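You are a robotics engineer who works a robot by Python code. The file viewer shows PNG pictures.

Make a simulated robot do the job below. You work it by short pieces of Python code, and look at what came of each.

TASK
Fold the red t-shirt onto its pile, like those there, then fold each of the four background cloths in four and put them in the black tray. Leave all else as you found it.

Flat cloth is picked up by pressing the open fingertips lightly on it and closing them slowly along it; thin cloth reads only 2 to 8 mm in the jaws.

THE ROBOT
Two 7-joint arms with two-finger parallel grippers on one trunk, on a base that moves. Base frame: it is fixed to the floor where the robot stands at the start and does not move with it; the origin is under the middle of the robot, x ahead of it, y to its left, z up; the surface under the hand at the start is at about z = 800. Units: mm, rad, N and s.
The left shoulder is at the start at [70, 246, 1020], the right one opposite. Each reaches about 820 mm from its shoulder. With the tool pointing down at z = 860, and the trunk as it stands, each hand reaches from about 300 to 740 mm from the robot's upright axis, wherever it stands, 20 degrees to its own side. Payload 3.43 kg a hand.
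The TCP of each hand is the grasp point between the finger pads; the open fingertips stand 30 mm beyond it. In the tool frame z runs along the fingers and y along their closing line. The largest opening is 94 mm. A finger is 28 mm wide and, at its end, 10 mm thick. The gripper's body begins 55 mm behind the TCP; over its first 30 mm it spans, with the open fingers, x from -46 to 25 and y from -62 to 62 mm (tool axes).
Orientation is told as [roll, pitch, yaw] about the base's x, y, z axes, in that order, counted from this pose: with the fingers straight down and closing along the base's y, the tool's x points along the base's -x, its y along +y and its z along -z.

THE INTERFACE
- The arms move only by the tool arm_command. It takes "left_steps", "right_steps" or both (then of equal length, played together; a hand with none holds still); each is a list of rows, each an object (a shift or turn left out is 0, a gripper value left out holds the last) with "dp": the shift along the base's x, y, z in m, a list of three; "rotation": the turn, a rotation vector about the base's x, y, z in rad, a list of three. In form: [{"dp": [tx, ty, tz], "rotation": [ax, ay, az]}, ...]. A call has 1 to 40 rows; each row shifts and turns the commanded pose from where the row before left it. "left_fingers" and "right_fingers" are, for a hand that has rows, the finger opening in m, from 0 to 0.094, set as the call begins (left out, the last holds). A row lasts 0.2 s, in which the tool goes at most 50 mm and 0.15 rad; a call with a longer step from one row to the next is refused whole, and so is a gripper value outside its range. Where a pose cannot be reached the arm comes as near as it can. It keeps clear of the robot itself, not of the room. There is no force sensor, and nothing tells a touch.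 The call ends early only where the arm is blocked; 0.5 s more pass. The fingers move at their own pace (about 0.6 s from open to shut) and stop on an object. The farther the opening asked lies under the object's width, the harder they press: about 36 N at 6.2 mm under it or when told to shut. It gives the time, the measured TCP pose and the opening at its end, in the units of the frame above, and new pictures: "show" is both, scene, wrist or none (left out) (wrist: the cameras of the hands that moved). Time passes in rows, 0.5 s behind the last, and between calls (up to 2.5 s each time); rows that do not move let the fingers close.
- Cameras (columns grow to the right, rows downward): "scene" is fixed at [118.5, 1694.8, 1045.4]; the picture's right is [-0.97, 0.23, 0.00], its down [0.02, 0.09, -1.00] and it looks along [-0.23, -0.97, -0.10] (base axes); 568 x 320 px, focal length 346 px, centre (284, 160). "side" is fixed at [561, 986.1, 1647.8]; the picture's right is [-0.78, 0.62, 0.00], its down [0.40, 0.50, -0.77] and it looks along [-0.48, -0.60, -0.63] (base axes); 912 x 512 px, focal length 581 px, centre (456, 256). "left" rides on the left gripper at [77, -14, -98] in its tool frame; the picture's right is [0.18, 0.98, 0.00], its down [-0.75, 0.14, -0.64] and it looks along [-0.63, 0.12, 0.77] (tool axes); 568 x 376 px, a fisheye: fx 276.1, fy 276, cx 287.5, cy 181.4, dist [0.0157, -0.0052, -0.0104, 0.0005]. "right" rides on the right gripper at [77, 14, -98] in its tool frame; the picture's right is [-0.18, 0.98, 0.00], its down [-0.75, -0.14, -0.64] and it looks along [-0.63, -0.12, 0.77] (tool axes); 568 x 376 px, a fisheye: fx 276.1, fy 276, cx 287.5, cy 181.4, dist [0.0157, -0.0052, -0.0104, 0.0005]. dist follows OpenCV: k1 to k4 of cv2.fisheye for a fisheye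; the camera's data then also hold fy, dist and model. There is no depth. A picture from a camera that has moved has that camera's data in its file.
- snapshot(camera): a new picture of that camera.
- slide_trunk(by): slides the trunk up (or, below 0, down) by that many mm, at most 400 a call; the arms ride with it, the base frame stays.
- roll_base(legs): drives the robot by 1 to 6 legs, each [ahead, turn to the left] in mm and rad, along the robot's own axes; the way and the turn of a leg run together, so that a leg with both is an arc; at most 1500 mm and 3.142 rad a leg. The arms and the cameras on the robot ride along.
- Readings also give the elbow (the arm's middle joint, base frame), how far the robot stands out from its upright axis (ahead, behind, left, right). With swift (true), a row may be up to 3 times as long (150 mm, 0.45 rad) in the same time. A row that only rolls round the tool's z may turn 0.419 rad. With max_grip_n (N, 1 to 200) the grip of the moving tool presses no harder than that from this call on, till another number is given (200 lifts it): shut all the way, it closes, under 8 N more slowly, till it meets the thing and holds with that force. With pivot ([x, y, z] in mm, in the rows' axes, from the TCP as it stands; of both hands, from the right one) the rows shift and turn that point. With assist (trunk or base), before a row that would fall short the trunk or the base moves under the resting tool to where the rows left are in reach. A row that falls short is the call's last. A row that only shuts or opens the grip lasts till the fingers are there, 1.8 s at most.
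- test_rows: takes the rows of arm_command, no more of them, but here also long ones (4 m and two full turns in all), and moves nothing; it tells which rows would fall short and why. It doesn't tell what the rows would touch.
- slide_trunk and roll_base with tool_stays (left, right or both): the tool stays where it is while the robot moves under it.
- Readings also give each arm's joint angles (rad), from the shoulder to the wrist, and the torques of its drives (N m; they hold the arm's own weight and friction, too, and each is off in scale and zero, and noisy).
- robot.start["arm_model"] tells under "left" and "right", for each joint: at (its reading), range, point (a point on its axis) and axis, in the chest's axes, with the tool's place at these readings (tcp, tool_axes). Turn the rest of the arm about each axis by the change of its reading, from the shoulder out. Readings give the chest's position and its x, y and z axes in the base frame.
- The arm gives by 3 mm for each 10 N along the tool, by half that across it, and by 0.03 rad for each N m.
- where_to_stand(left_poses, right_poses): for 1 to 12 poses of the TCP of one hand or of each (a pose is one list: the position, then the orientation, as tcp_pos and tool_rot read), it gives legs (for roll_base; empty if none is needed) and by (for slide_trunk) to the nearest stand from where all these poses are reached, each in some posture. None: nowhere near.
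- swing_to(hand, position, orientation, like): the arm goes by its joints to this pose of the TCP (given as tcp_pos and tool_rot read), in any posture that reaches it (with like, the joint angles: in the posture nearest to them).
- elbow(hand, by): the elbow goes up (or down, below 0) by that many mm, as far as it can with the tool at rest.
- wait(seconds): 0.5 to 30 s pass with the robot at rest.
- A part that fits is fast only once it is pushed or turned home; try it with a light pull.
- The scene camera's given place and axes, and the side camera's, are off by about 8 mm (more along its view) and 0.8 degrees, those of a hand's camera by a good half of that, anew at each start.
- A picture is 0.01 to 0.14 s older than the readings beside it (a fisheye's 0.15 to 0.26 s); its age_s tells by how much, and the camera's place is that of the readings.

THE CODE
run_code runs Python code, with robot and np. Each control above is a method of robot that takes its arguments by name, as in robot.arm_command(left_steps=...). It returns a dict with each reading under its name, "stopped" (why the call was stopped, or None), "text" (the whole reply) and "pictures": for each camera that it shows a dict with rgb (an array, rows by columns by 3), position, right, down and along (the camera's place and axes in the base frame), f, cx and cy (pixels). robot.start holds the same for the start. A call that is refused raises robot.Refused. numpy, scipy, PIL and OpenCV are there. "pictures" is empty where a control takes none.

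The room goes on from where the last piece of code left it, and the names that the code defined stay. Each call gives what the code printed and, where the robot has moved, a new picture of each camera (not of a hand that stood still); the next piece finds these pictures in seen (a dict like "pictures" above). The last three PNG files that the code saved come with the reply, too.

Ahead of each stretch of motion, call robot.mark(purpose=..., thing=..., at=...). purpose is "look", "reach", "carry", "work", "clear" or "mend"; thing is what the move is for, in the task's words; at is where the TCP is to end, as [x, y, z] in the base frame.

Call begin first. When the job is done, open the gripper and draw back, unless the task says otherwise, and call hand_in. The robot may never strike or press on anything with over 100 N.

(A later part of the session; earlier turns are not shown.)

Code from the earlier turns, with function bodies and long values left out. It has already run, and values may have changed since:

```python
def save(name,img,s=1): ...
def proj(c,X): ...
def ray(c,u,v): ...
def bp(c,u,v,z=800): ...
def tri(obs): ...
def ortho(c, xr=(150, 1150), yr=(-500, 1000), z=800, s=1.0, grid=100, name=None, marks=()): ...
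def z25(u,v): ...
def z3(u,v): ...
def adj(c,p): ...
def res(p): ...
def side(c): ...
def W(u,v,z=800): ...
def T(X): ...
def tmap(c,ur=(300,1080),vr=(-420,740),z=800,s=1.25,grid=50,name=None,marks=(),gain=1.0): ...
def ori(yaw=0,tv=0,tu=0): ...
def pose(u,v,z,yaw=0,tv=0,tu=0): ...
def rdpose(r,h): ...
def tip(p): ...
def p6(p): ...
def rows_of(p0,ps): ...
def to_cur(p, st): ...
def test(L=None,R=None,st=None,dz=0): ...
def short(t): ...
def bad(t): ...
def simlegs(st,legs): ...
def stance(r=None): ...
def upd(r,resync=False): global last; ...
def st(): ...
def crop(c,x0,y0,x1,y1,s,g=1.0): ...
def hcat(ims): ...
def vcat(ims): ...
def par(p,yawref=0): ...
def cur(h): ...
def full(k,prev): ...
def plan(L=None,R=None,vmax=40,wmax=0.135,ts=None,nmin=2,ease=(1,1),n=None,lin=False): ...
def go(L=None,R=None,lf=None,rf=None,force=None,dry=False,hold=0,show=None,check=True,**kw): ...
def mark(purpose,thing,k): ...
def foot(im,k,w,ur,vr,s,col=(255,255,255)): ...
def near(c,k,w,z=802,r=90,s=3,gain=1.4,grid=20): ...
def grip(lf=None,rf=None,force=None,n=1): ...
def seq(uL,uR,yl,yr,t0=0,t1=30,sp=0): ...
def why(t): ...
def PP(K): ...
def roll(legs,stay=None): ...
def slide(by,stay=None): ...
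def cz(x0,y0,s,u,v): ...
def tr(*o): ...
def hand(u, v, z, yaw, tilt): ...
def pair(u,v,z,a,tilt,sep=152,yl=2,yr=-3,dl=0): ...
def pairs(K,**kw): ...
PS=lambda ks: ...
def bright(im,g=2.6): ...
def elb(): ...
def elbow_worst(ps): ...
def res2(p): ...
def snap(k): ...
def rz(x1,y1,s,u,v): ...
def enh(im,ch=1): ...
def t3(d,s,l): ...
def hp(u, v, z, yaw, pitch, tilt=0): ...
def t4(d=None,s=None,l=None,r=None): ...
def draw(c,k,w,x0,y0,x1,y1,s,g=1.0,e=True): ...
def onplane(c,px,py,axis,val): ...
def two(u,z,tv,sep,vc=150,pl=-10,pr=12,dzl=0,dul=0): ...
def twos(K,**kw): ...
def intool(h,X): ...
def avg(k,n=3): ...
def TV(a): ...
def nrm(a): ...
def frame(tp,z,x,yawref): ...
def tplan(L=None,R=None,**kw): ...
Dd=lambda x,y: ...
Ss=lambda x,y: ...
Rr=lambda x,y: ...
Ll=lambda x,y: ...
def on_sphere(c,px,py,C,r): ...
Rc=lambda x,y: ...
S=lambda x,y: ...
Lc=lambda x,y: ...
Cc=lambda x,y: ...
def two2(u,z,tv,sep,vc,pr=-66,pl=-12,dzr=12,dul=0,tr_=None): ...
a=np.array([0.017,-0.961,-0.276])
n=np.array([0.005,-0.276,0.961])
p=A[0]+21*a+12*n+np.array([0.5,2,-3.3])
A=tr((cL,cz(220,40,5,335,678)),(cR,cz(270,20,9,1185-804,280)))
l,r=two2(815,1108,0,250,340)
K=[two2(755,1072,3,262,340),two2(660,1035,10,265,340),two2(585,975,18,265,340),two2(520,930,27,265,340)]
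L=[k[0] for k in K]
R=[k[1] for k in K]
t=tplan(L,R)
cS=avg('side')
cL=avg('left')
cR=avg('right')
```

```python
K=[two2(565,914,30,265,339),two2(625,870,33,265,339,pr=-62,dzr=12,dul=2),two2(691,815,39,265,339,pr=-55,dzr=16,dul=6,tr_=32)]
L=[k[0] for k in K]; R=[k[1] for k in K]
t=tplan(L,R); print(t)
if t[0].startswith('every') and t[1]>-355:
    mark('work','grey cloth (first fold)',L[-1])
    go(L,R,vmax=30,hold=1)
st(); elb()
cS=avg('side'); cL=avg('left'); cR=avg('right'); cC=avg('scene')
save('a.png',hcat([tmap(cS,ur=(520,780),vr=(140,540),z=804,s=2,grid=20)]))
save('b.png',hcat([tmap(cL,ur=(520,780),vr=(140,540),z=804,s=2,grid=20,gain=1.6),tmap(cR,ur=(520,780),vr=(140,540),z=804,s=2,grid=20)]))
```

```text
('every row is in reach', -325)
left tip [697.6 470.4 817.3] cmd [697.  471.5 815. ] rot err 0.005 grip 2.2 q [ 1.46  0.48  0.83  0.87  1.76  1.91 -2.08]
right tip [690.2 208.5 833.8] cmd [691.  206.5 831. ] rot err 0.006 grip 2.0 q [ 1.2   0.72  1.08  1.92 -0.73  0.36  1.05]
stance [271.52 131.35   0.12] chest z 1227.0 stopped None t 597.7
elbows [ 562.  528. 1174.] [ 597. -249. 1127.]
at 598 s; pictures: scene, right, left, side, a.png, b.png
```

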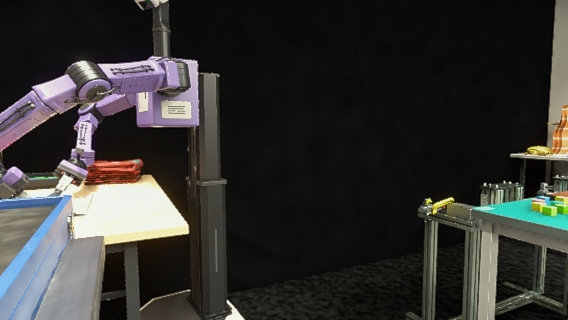

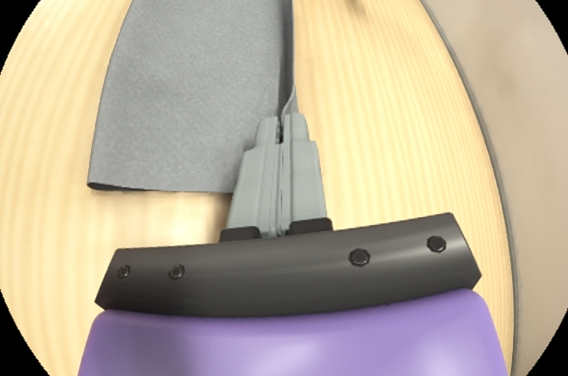

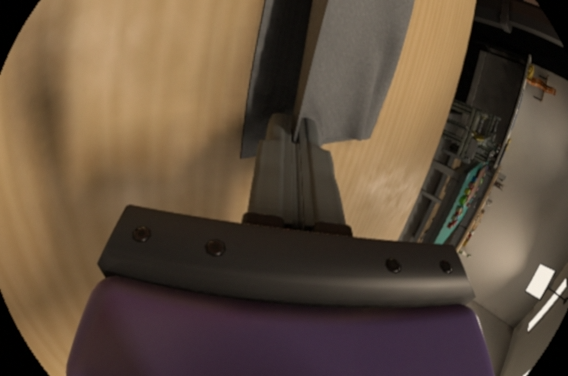

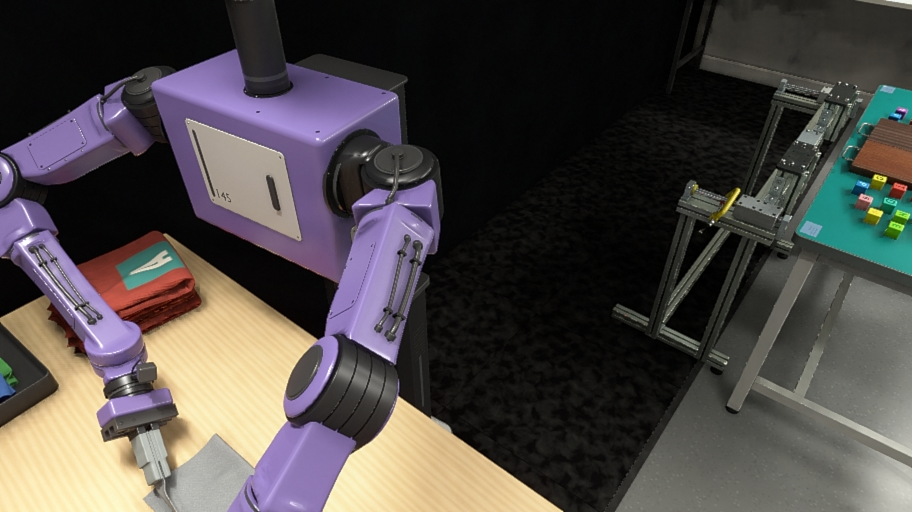

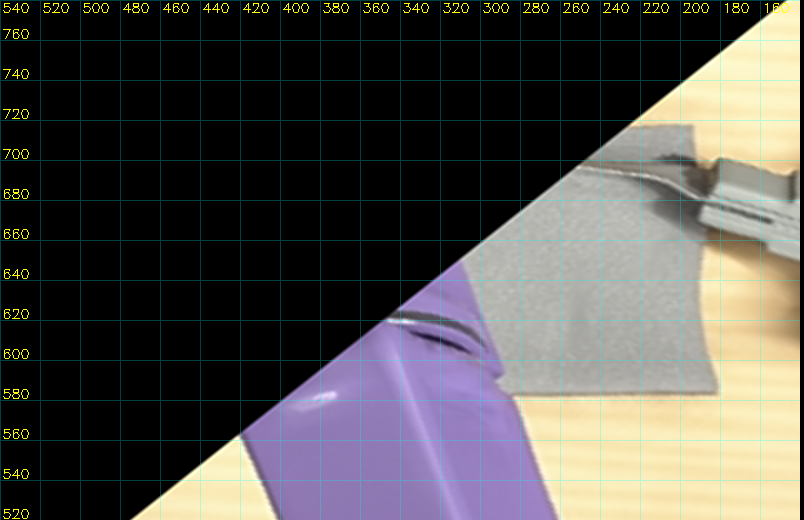

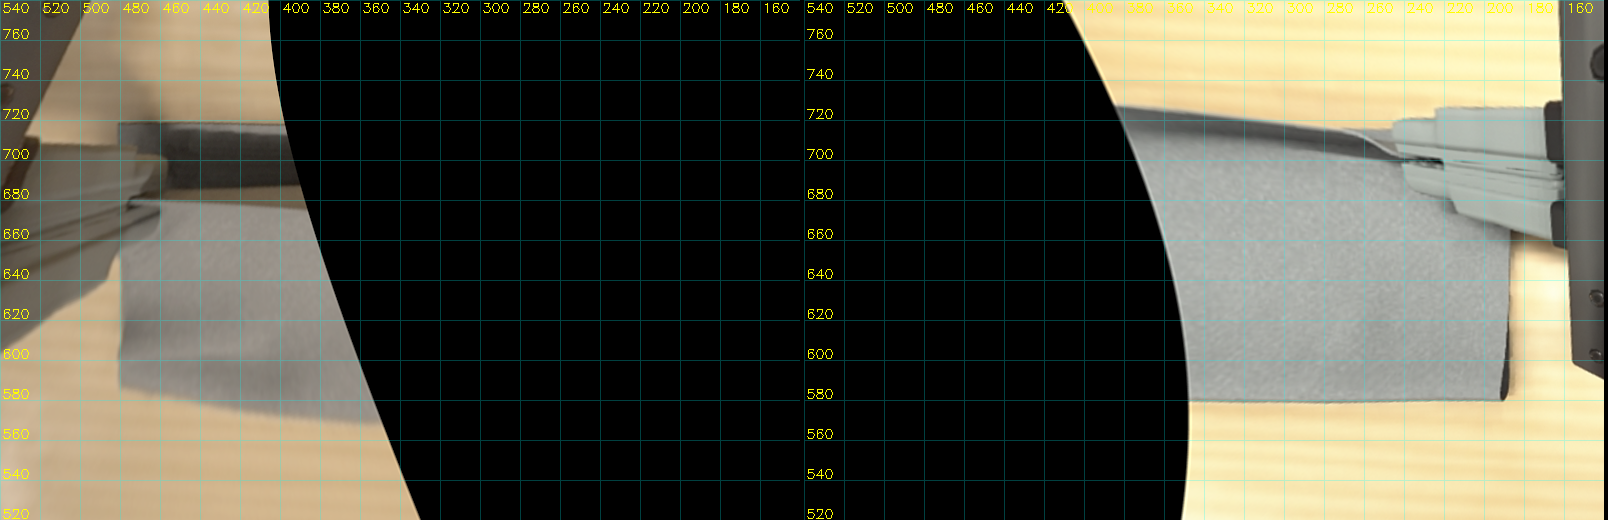

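```python
grip(16,16)
L=[hp(710,474,826,90,-12,36),hp(723,478,862,90,-12,24)]
R=[hp(699,188,842,-90,-54,30),hp(704,172,876,-85,-46,20)]
L2=[hp(725,520,960,100,-5,8),hp(700,600,1100,120,0,0)]
R2=[hp(685,240,905,-45,-20,8),hp(652,336,868,0,0)]
t=tplan(L+L2,R+R2); print(t)
if t[0].startswith('every') and t[1]>-355:
    mark('clear','grey cloth',L[-1])
    go(L,R,vmax=30)
    mark('reach','middle of the grey strip',R2[-1])
    go(L2,R2,rf=54)
st()
cS=avg('side'); cL=avg('left'); cR=avg('right'); cC=avg('scene')
save('a.png',hcat([tmap(cR,ur=(520,780),vr=(140,540),z=804,s=2.5,grid=20)]))
save('b.png',crop(cL,0,0,568,376,2,1.6))
```

```text
('every row is in reach', -296)
left tip [ 699.9  598.8 1103.8] cmd [ 700.  600. 1100.] rot err 0.003 grip 15.8 q [ 2.45  1.22  0.79  1.72  1.21  1.95 -1.41]
right tip [652.  339.  870.9] cmd [652. 336. 868.] rot err 0.006 grip 53.9 q [ 1.52 -0.24  1.2   1.24  1.24  1.45 -1.96]
stance [271.52 131.35   0.12] chest z 1227.1 stopped None t 605.6
at 606 s; pictures: scene, right, left, side, a.png, b.png
```

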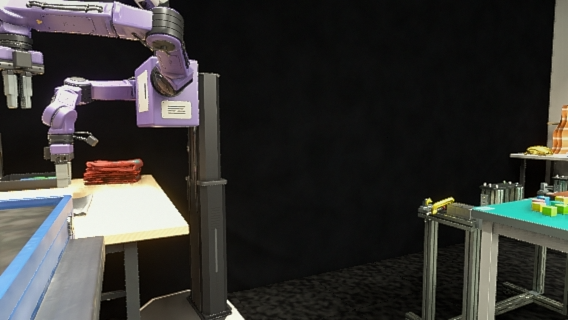

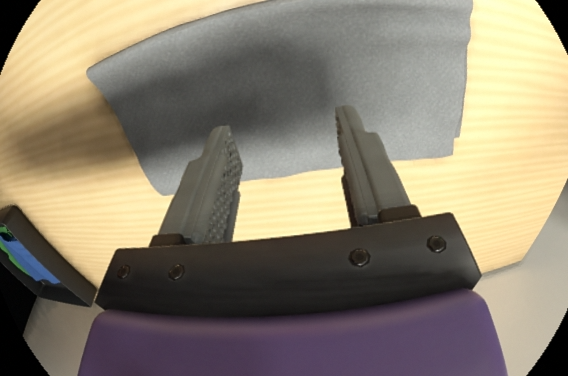

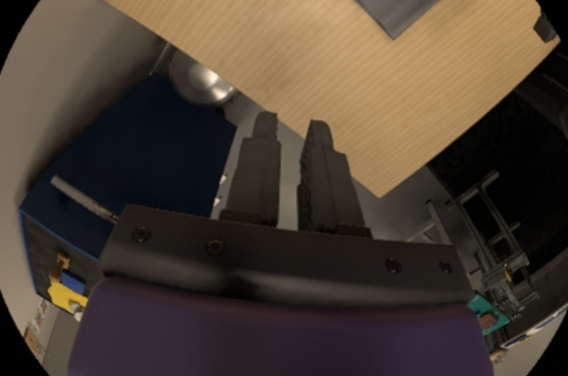

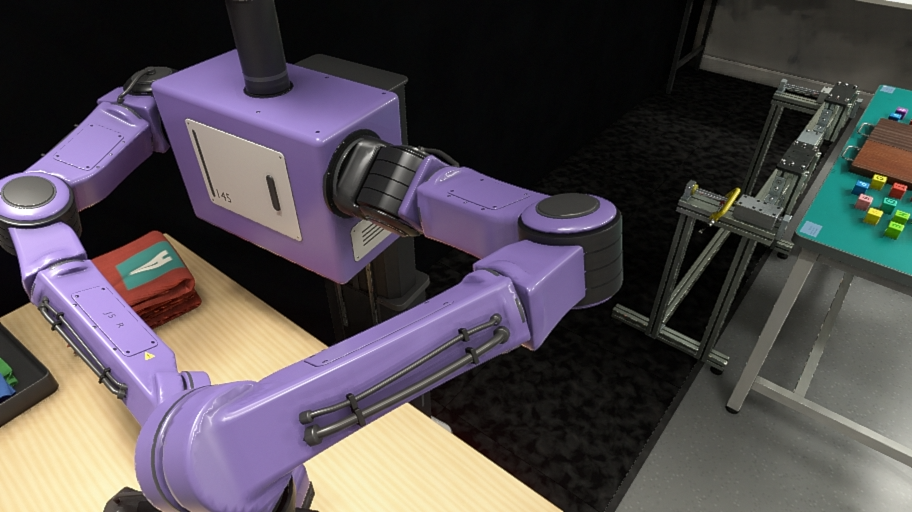

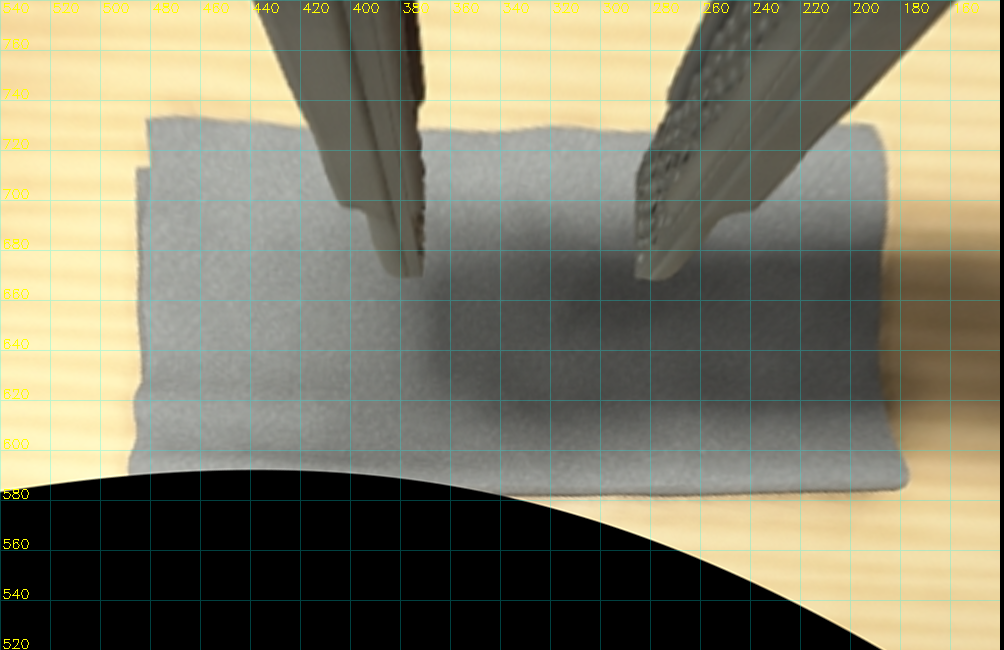

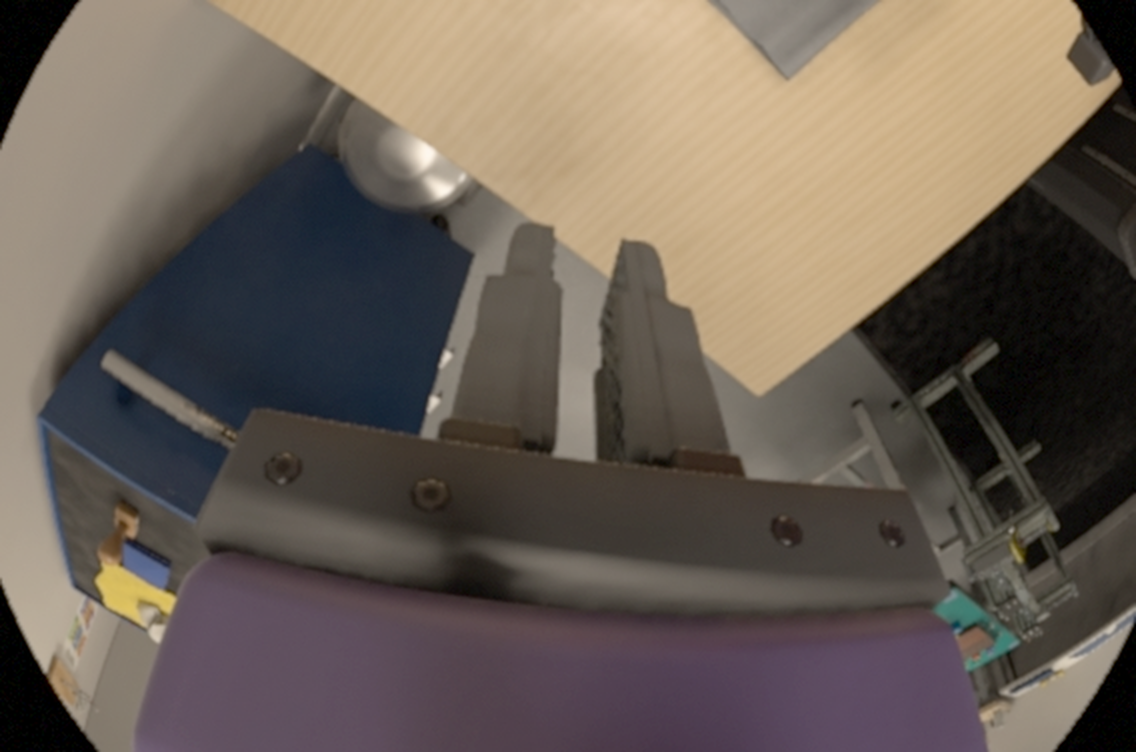

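```python
Rp=[hp(652,332.5,798,0,0)]
Rl=[hp(655,328,860,0,0),hp(690,270,935,0,0),hp(760,130,960,0,0)]
Rt=[hp(822,20,958,0,0),hp(836,-60,934,0,0),hp(836,-125,910,0,0),hp(836,-195,890,0,0),hp(836,-245,876,0,0,5),hp(836,-274,858,0,0,14),hp(836,-284,845,0,0,22)]
print(tplan(None,Rp+Rl+Rt))
print(tplan(None,Rp+Rl+Rt+[hp(836,-295,854,0,0,17),hp(836,-308,878,0,0,9),hp(830,-290,920,0,0,0),hp(805,-210,965,0,0,-8)]))
```

```text
('right hand would fall short: row 23, 24, 25, 26, 27 (row 23: joint 7 at its end (1 is at the shoulder); short by 19.0 mm and 0.017 rad; another posture of the arm reaches the last pose; with assist the robot looks for a place from which the rows are in reach)', -349)
('right hand would fall short: row 23, 24, 25, 26 (row 23: joint 7 at its end (1 is at the shoulder); short by 19.0 mm and 0.017 rad; another posture of the arm reaches the last pose; with assist the robot looks for a place from which the rows are in reach)', -359)
at 606 s; pictures: scene, side
```

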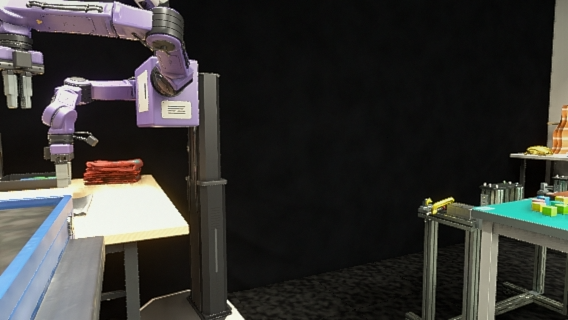

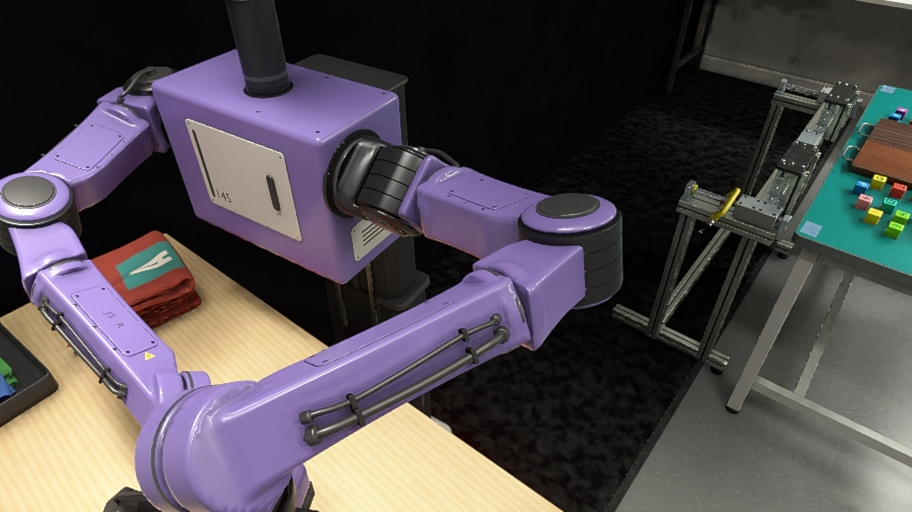

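```python
def traypath(y,t):
    return [hp(822,20,958,y*0.5,0),hp(836,-60,934,y,0),hp(836,-125,910,y,0),hp(836,-195,890,y,0),hp(834,-245,876,y,0,t*0.23),hp(832,-274,858,y,0,t*0.64),hp(831,-284,845,y,0,t)]
def trayout(y,t):
    return [hp(830,-295,854,y,0,t*0.77),hp(829,-308,878,y,0,t*0.4),hp(825,-290,920,y,0,0),hp(805,-210,965,y,0,-8)]
for y,t in [(-6,22),(-10,22),(-6,16),(-10,16),(-15,20),(6,16)]:
    r=tplan(None,Rp+Rl+traypath(y,t)+trayout(y,t)); print(y,t,r[0][:130],r[1])
```

```text
-6 22 right hand would fall short: row 24, 25, 26 (row 24: joint 7 at its end (1 is at the shoulder); short by 22.0 mm and 0.052 rad; an -361
-10 22 right hand would fall short: row 24, 25, 26 (row 24: joint 7 at its end (1 is at the shoulder); short by 7.0 mm and 0.017 rad; ano -361
-6 16 right hand would fall short: row 23, 24, 25 (row 23: joint 7 at its end (1 is at the shoulder); short by 6.0 mm and 0.017 rad; ano -361
-10 16 right hand would fall short: row 24, 25 (row 24: joint 7 at its end (1 is at the shoulder); short by 27.0 mm and 0.087 rad; anothe -361
-15 20 right hand would fall short: row 25, 26 (row 25: joint 7 at its end (1 is at the shoulder); short by 9.0 mm and 0.035 rad; another -362
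6 16 right hand would fall short: row 22, 23, 24, 25 (row 22: joint 7 at its end (1 is at the shoulder); short by 35.0 mm and 0.017 rad -361
at 606 s; pictures: scene, side
```

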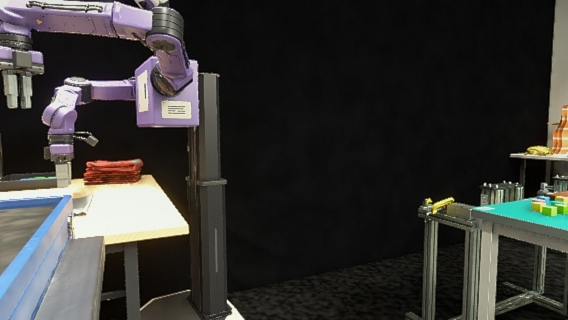

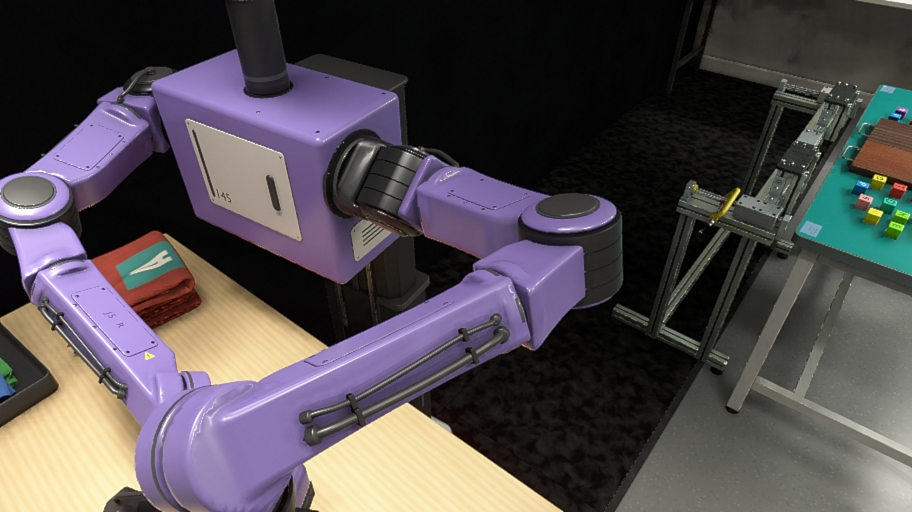

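```python
Y=-180
Rp=[hp(652,334,858,-60,0),hp(652,333.5,846,-120,0),hp(652,333,828,Y,0)]
Rq=[hp(652,333,798,Y,0)]
Rl=[hp(655,328,860,Y,0),hp(690,270,940,Y,0),hp(760,130,965,Y,0)]
Rt=[hp(822,20,960,Y,0),hp(834,-60,936,Y,0),hp(834,-125,912,Y,0),hp(834,-195,892,Y,0),hp(834,-248,877,Y,0,-5),hp(834,-277,859,Y,0,-14),hp(834,-287,845,Y,0,-22)]
Ro=[hp(834,-298,854,Y,0,-17),hp(834,-311,878,Y,0,-9),hp(828,-290,920,Y,0,0),hp(805,-210,965,Y,0,8)]
print(tplan(None,Rp+Rq+Rl+Rt+Ro))
k=Rt[-1]; k0=hp(834,-287,845,0,0,22)
print(k); print(k0)
```

```text
('every row is in reach', -360)
(np.float64(834.0000000000001), np.float64(-287.0), np.float64(845.0), np.float64(-180.0), np.float64(0.0), np.float64(21.999999999999993))
(np.float64(834.0000000000001), np.float64(-287.0), np.float64(845.0), np.float64(0.0), np.float64(0.0), np.float64(22.0))
at 606 s; pictures: scene, side
```

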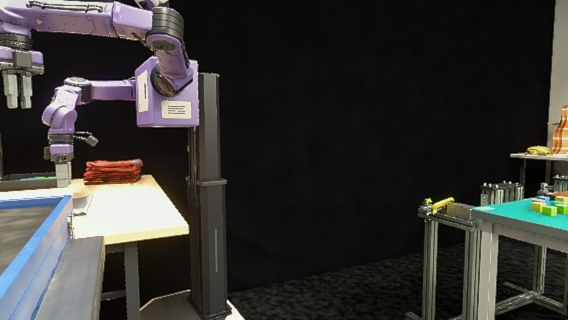

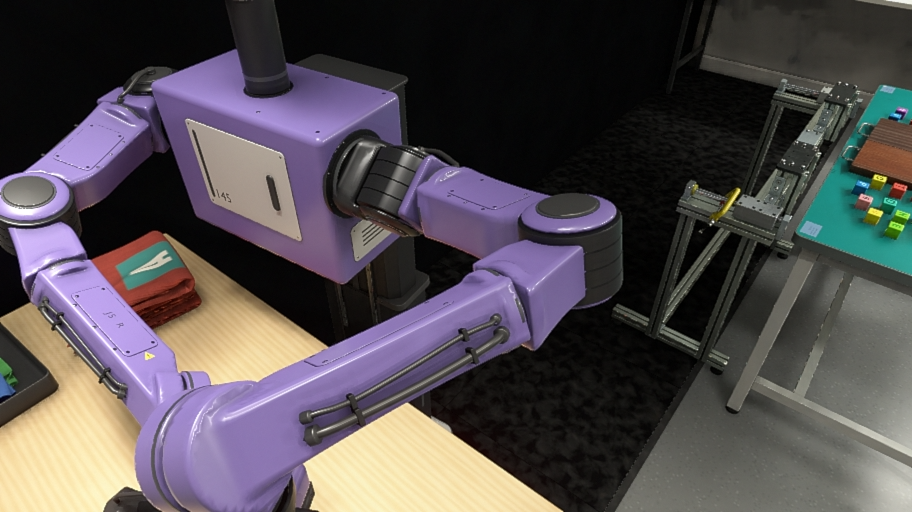

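```python
mark('reach','middle of the grey strip',Rq[-1])
go(None,Rp+[hp(652,333,812,Y,0)],vmax=25,wmax=0.145)
st()
```

```text
left tip [ 699.8  598.7 1103.9] cmd [ 700.  600. 1100.] rot err 0.003 grip 15.8 q [ 2.45  1.22  0.79  1.72  1.21  1.95 -1.41]
right tip [651.5 335.  814.1] cmd [652. 333. 812.] rot err 0.009 grip 53.9 q [ 1.17 -0.19  1.42  1.15  0.75  1.62  1.05]
stance [271.52 131.35   0.12] chest z 1228.8 stopped None t 612.5
at 613 s; pictures: scene, right, side
```

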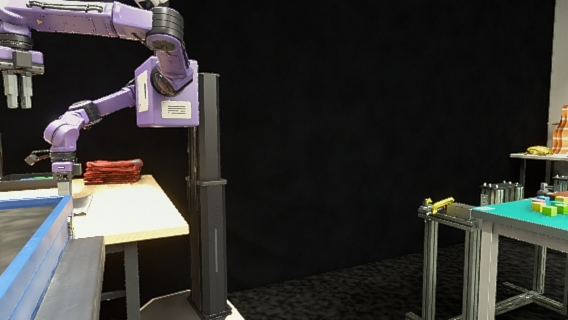

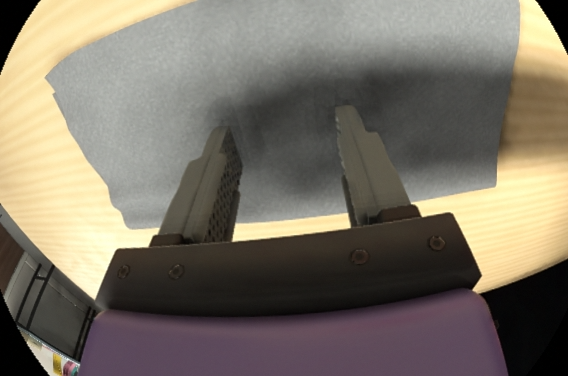

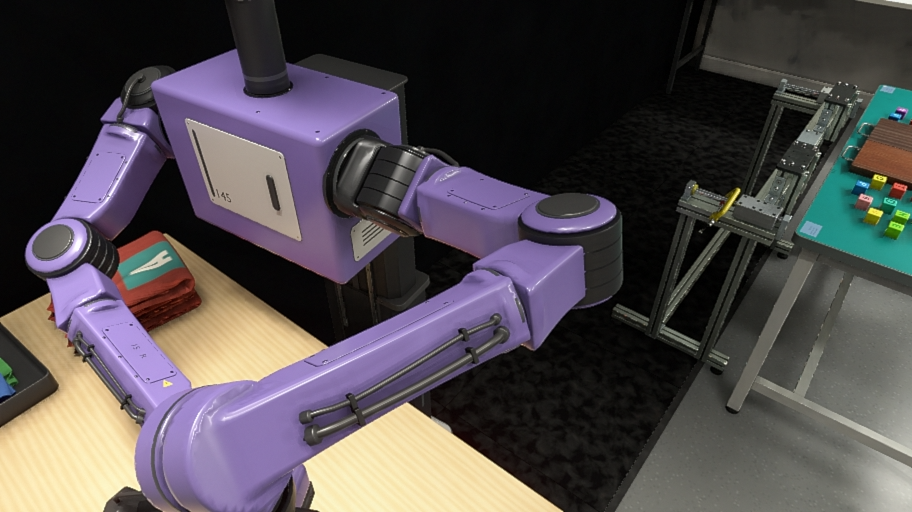

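```python
go(None,[hp(652.5,333.5,798,Y,0)],vmax=12)
st()
cR0=avg('right')
mark('work','grey cloth (pinch the middle for the second fold)',Rq[-1])
grip(None,0,7.5)
st()
cR=avg('right'); cL=avg('left')
save('a.png',hcat([crop(cR0,0,0,568,260,1.6,1.3),crop(cR,0,0,568,260,1.6,1.3)]))
save('b.png',crop(cR,160,0,420,240,4,1.5))
```

```text
left tip [ 699.6  598.3 1104.1] cmd [ 700.  600. 1100.] rot err 0.003 grip 15.8 q [ 2.45  1.22  0.79  1.72  1.21  1.95 -1.41]
right tip [652.6 336.5 802.8] cmd [652.5 333.5 798. ] rot err 0.008 grip 53.9 q [ 1.14 -0.21  1.42  1.11  0.74  1.59  1.04]
stance [271.52 131.35   0.12] chest z 1229.0 stopped None t 613.3
left tip [ 700.   598.8 1103. ] cmd [ 700.  600. 1100.] rot err 0.003 grip 15.8 q [ 2.45  1.22  0.79  1.72  1.21  1.95 -1.41]
right tip [652.3 336.3 802.7] cmd [652.5 333.5 798. ] rot err 0.007 grip 12.4 q [ 1.14 -0.21  1.41  1.11  0.74  1.59  1.05]
stance [271.52 131.35   0.12] chest z 1228.8 stopped None t 616.9
at 617 s; pictures: scene, right, side, a.png, b.png
```

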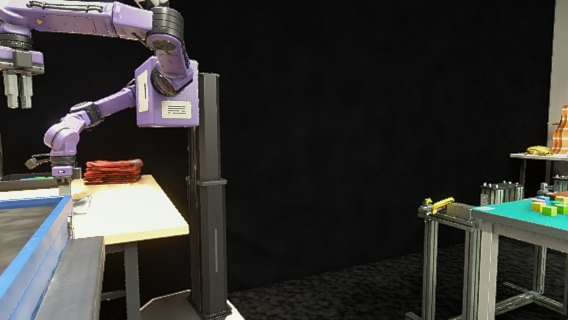

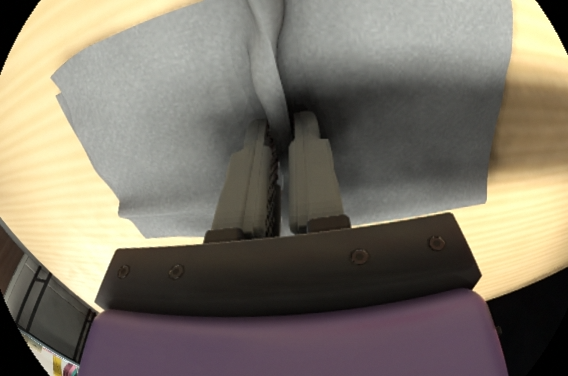

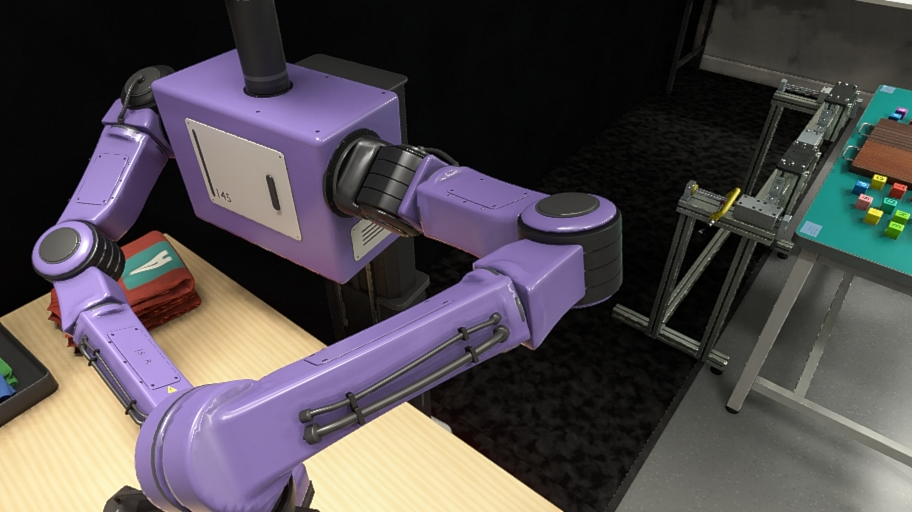

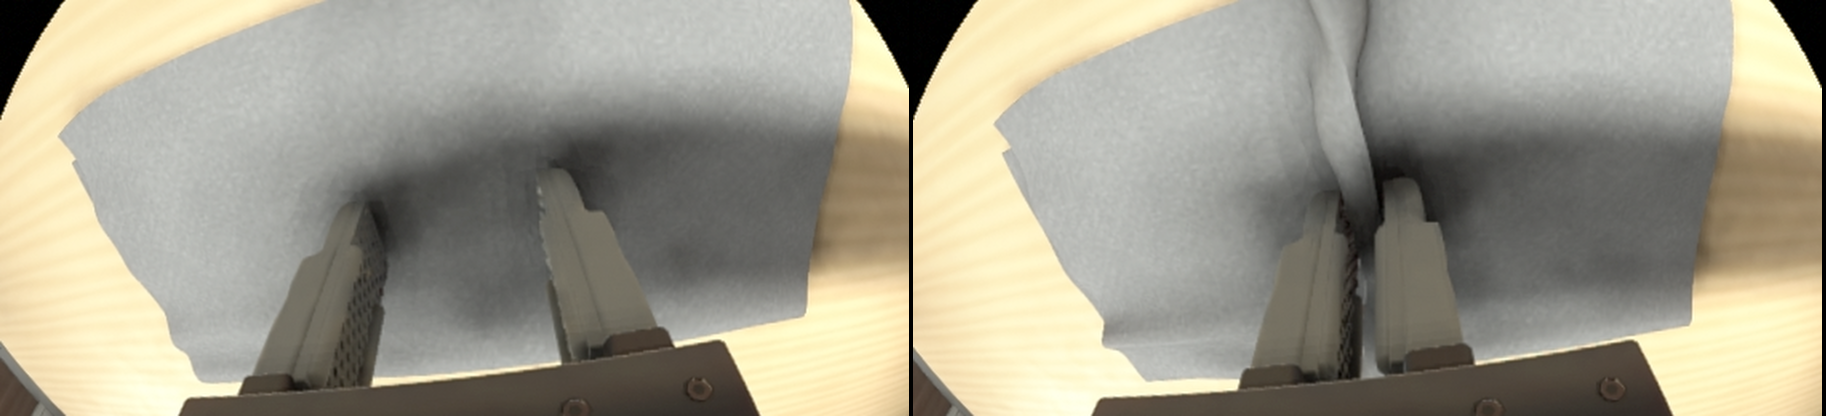

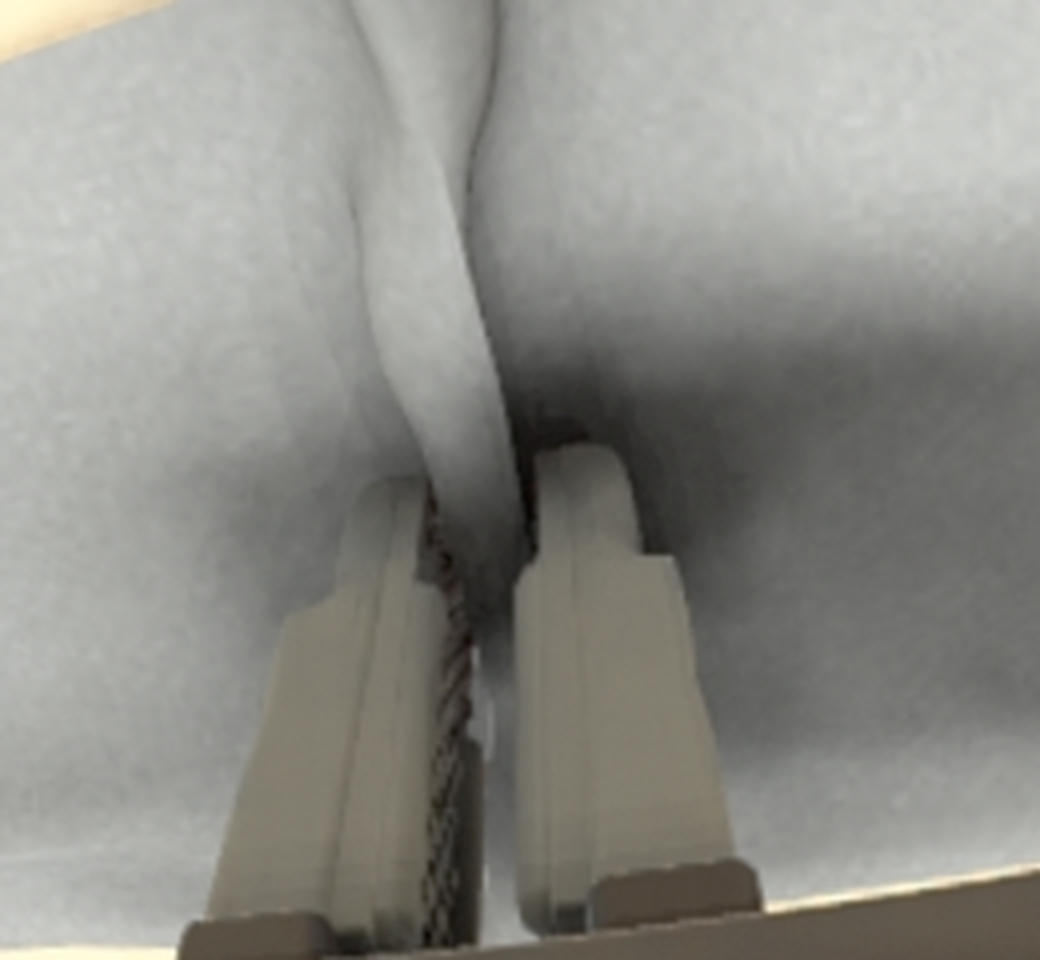

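```python
grip(None,0,40,n=3)
st()
cR=avg('right')
save('a.png',hcat([tmap(cR0,ur=(560,760),vr=(160,510),z=804,s=2.4,grid=20),tmap(cR,ur=(560,760),vr=(160,510),z=804,s=2.4,grid=20)]))
save('b.png',crop(cR,200,0,380,200,5,1.5))
```

```text
left tip [ 699.9  599.  1103. ] cmd [ 700.  600. 1100.] rot err 0.003 grip 15.8 q [ 2.45  1.22  0.79  1.72  1.21  1.95 -1.41]
right tip [651.6 336.4 803.2] cmd [652.5 333.5 798. ] rot err 0.008 grip 3.7 q [ 1.14 -0.21  1.41  1.11  0.74  1.59  1.05]
stance [271.52 131.35   0.12] chest z 1228.8 stopped None t 617.6
at 618 s; pictures: scene, right, side, a.png, b.png
```

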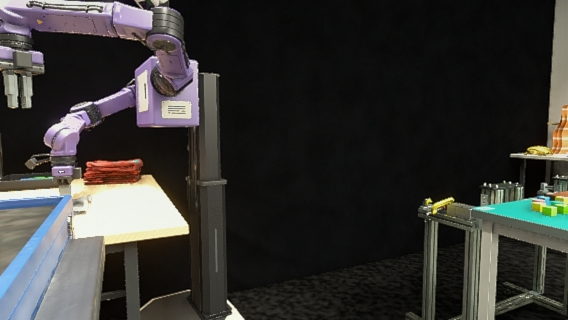

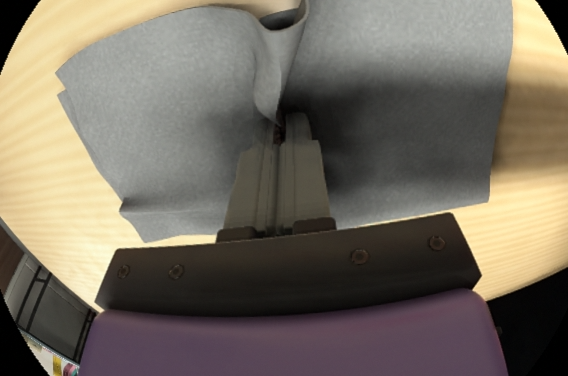

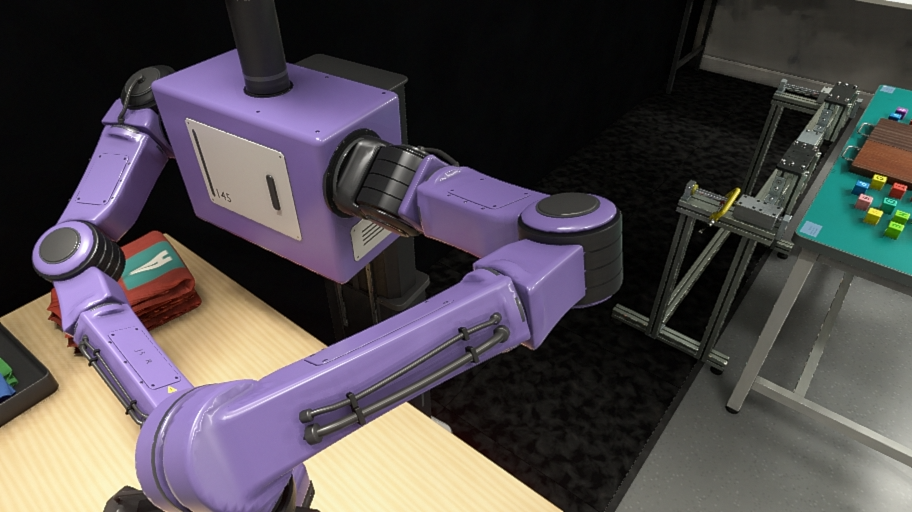

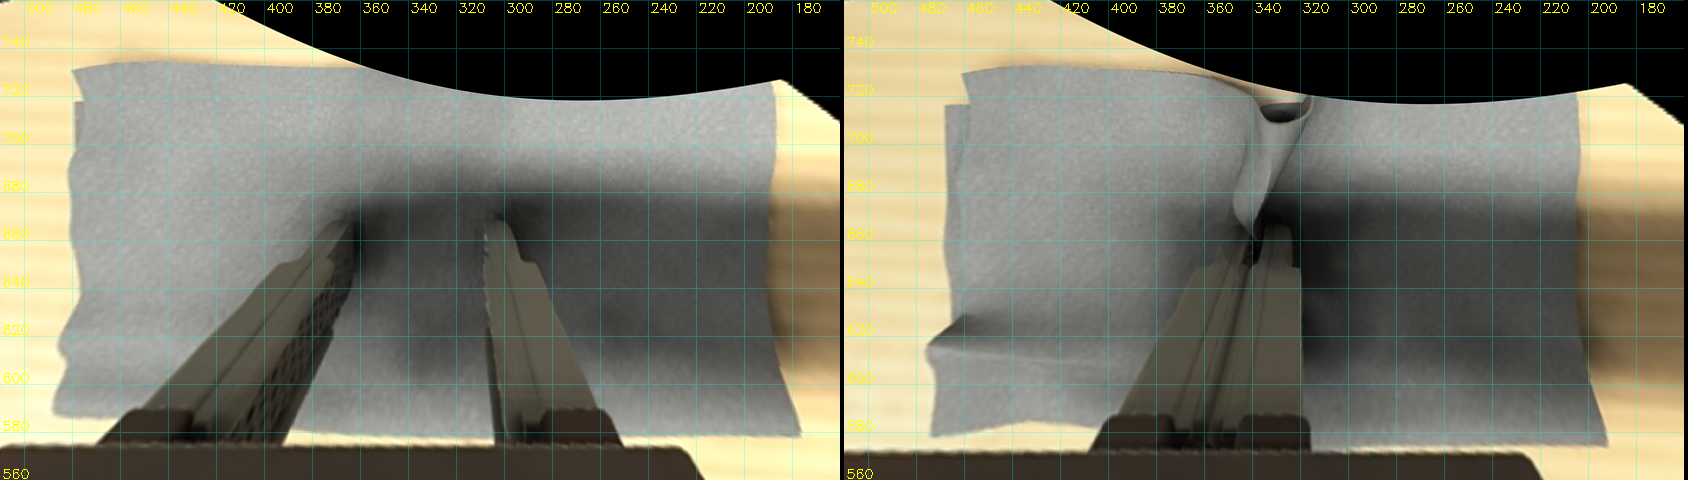

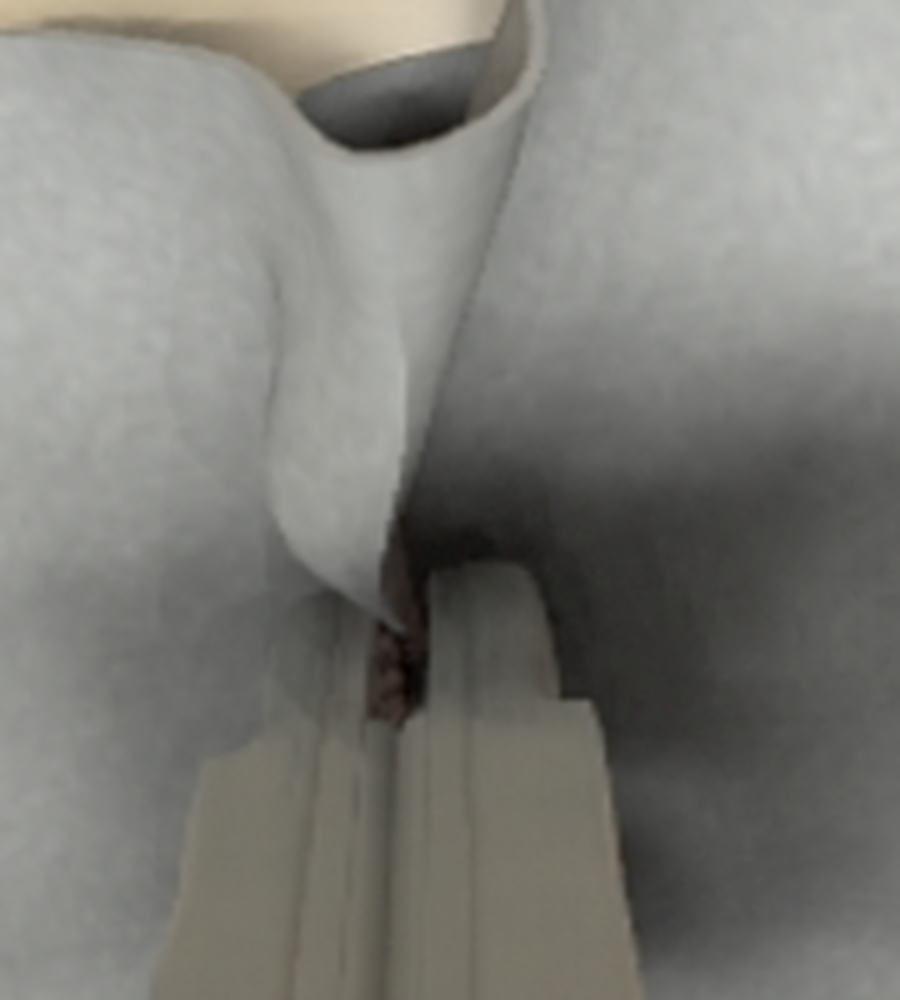

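```python
mark('work','grey cloth (second fold)',hp(653,333,835,Y,0))
go(None,[hp(653,333,835,Y,0)],vmax=14,hold=1)
st()
cR=avg('right'); cL=avg('left'); cC=avg('scene')
save('a.png',hcat([tmap(cR,ur=(560,760),vr=(160,510),z=804,s=2.4,grid=20),crop(cC,50,170,110,230,8,0.8)]))
save('b.png',crop(cR,170,0,410,200,4.5,1.5))
```

```text
left tip [ 700.4  599.2 1102.8] cmd [ 700.  600. 1100.] rot err 0.003 grip 15.8 q [ 2.45  1.22  0.79  1.72  1.21  1.95 -1.41]
right tip [651.6 336.1 836.5] cmd [653. 333. 835.] rot err 0.007 grip 3.9 q [ 1.21 -0.18  1.44  1.2   0.76  1.66  1.06]
stance [271.52 131.35   0.12] chest z 1228.8 stopped None t 618.9
at 619 s; pictures: scene, right, side, a.png, b.png
```

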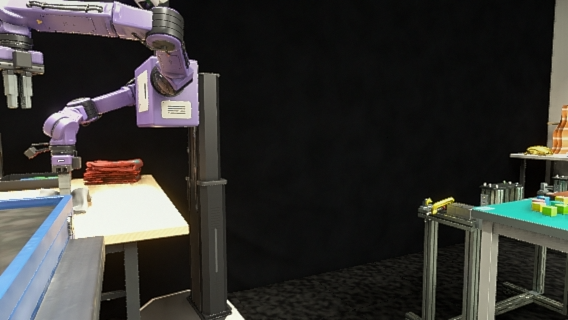

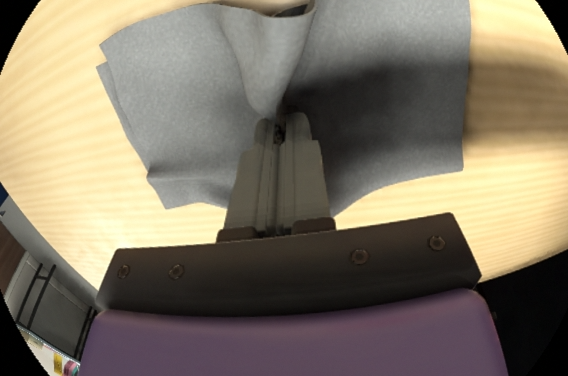

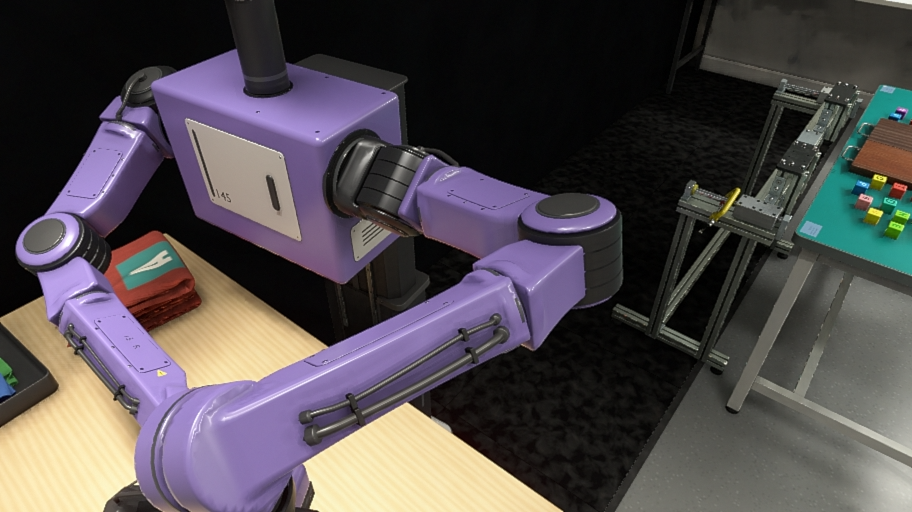

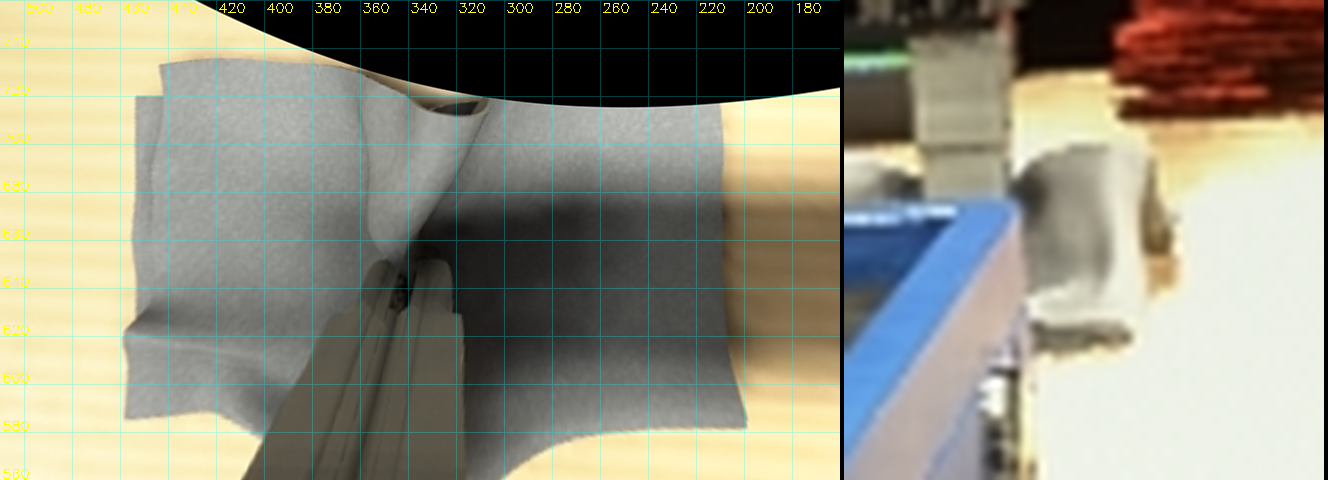

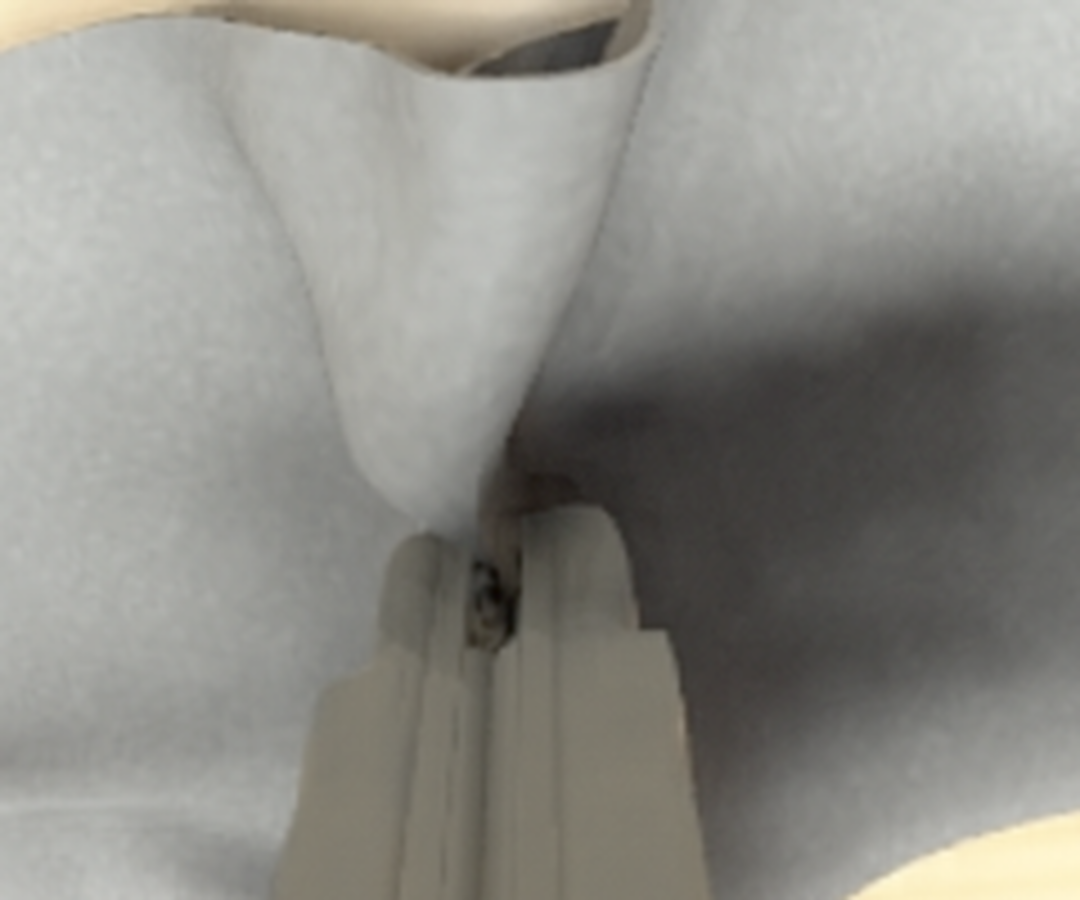

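```python
for k in [hp(890,420,880,110,-20),hp(900,400,865,125,-10),hp(900,420,870,90,-30)]:
    print(tplan([hp(820,520,1000,115,-8),k],None))
```

```text
('every row is in reach', None)
('every row is in reach', None)
('left hand would fall short: row 12 (row 12: the arm is stretched; short by 4.0 mm and 0.017 rad; the last pose is in reach with the trunk moved by -50.0 mm; with assist the robot looks for a place from which the rows are in reach)', None)
at 619 s; pictures: scene, side
```

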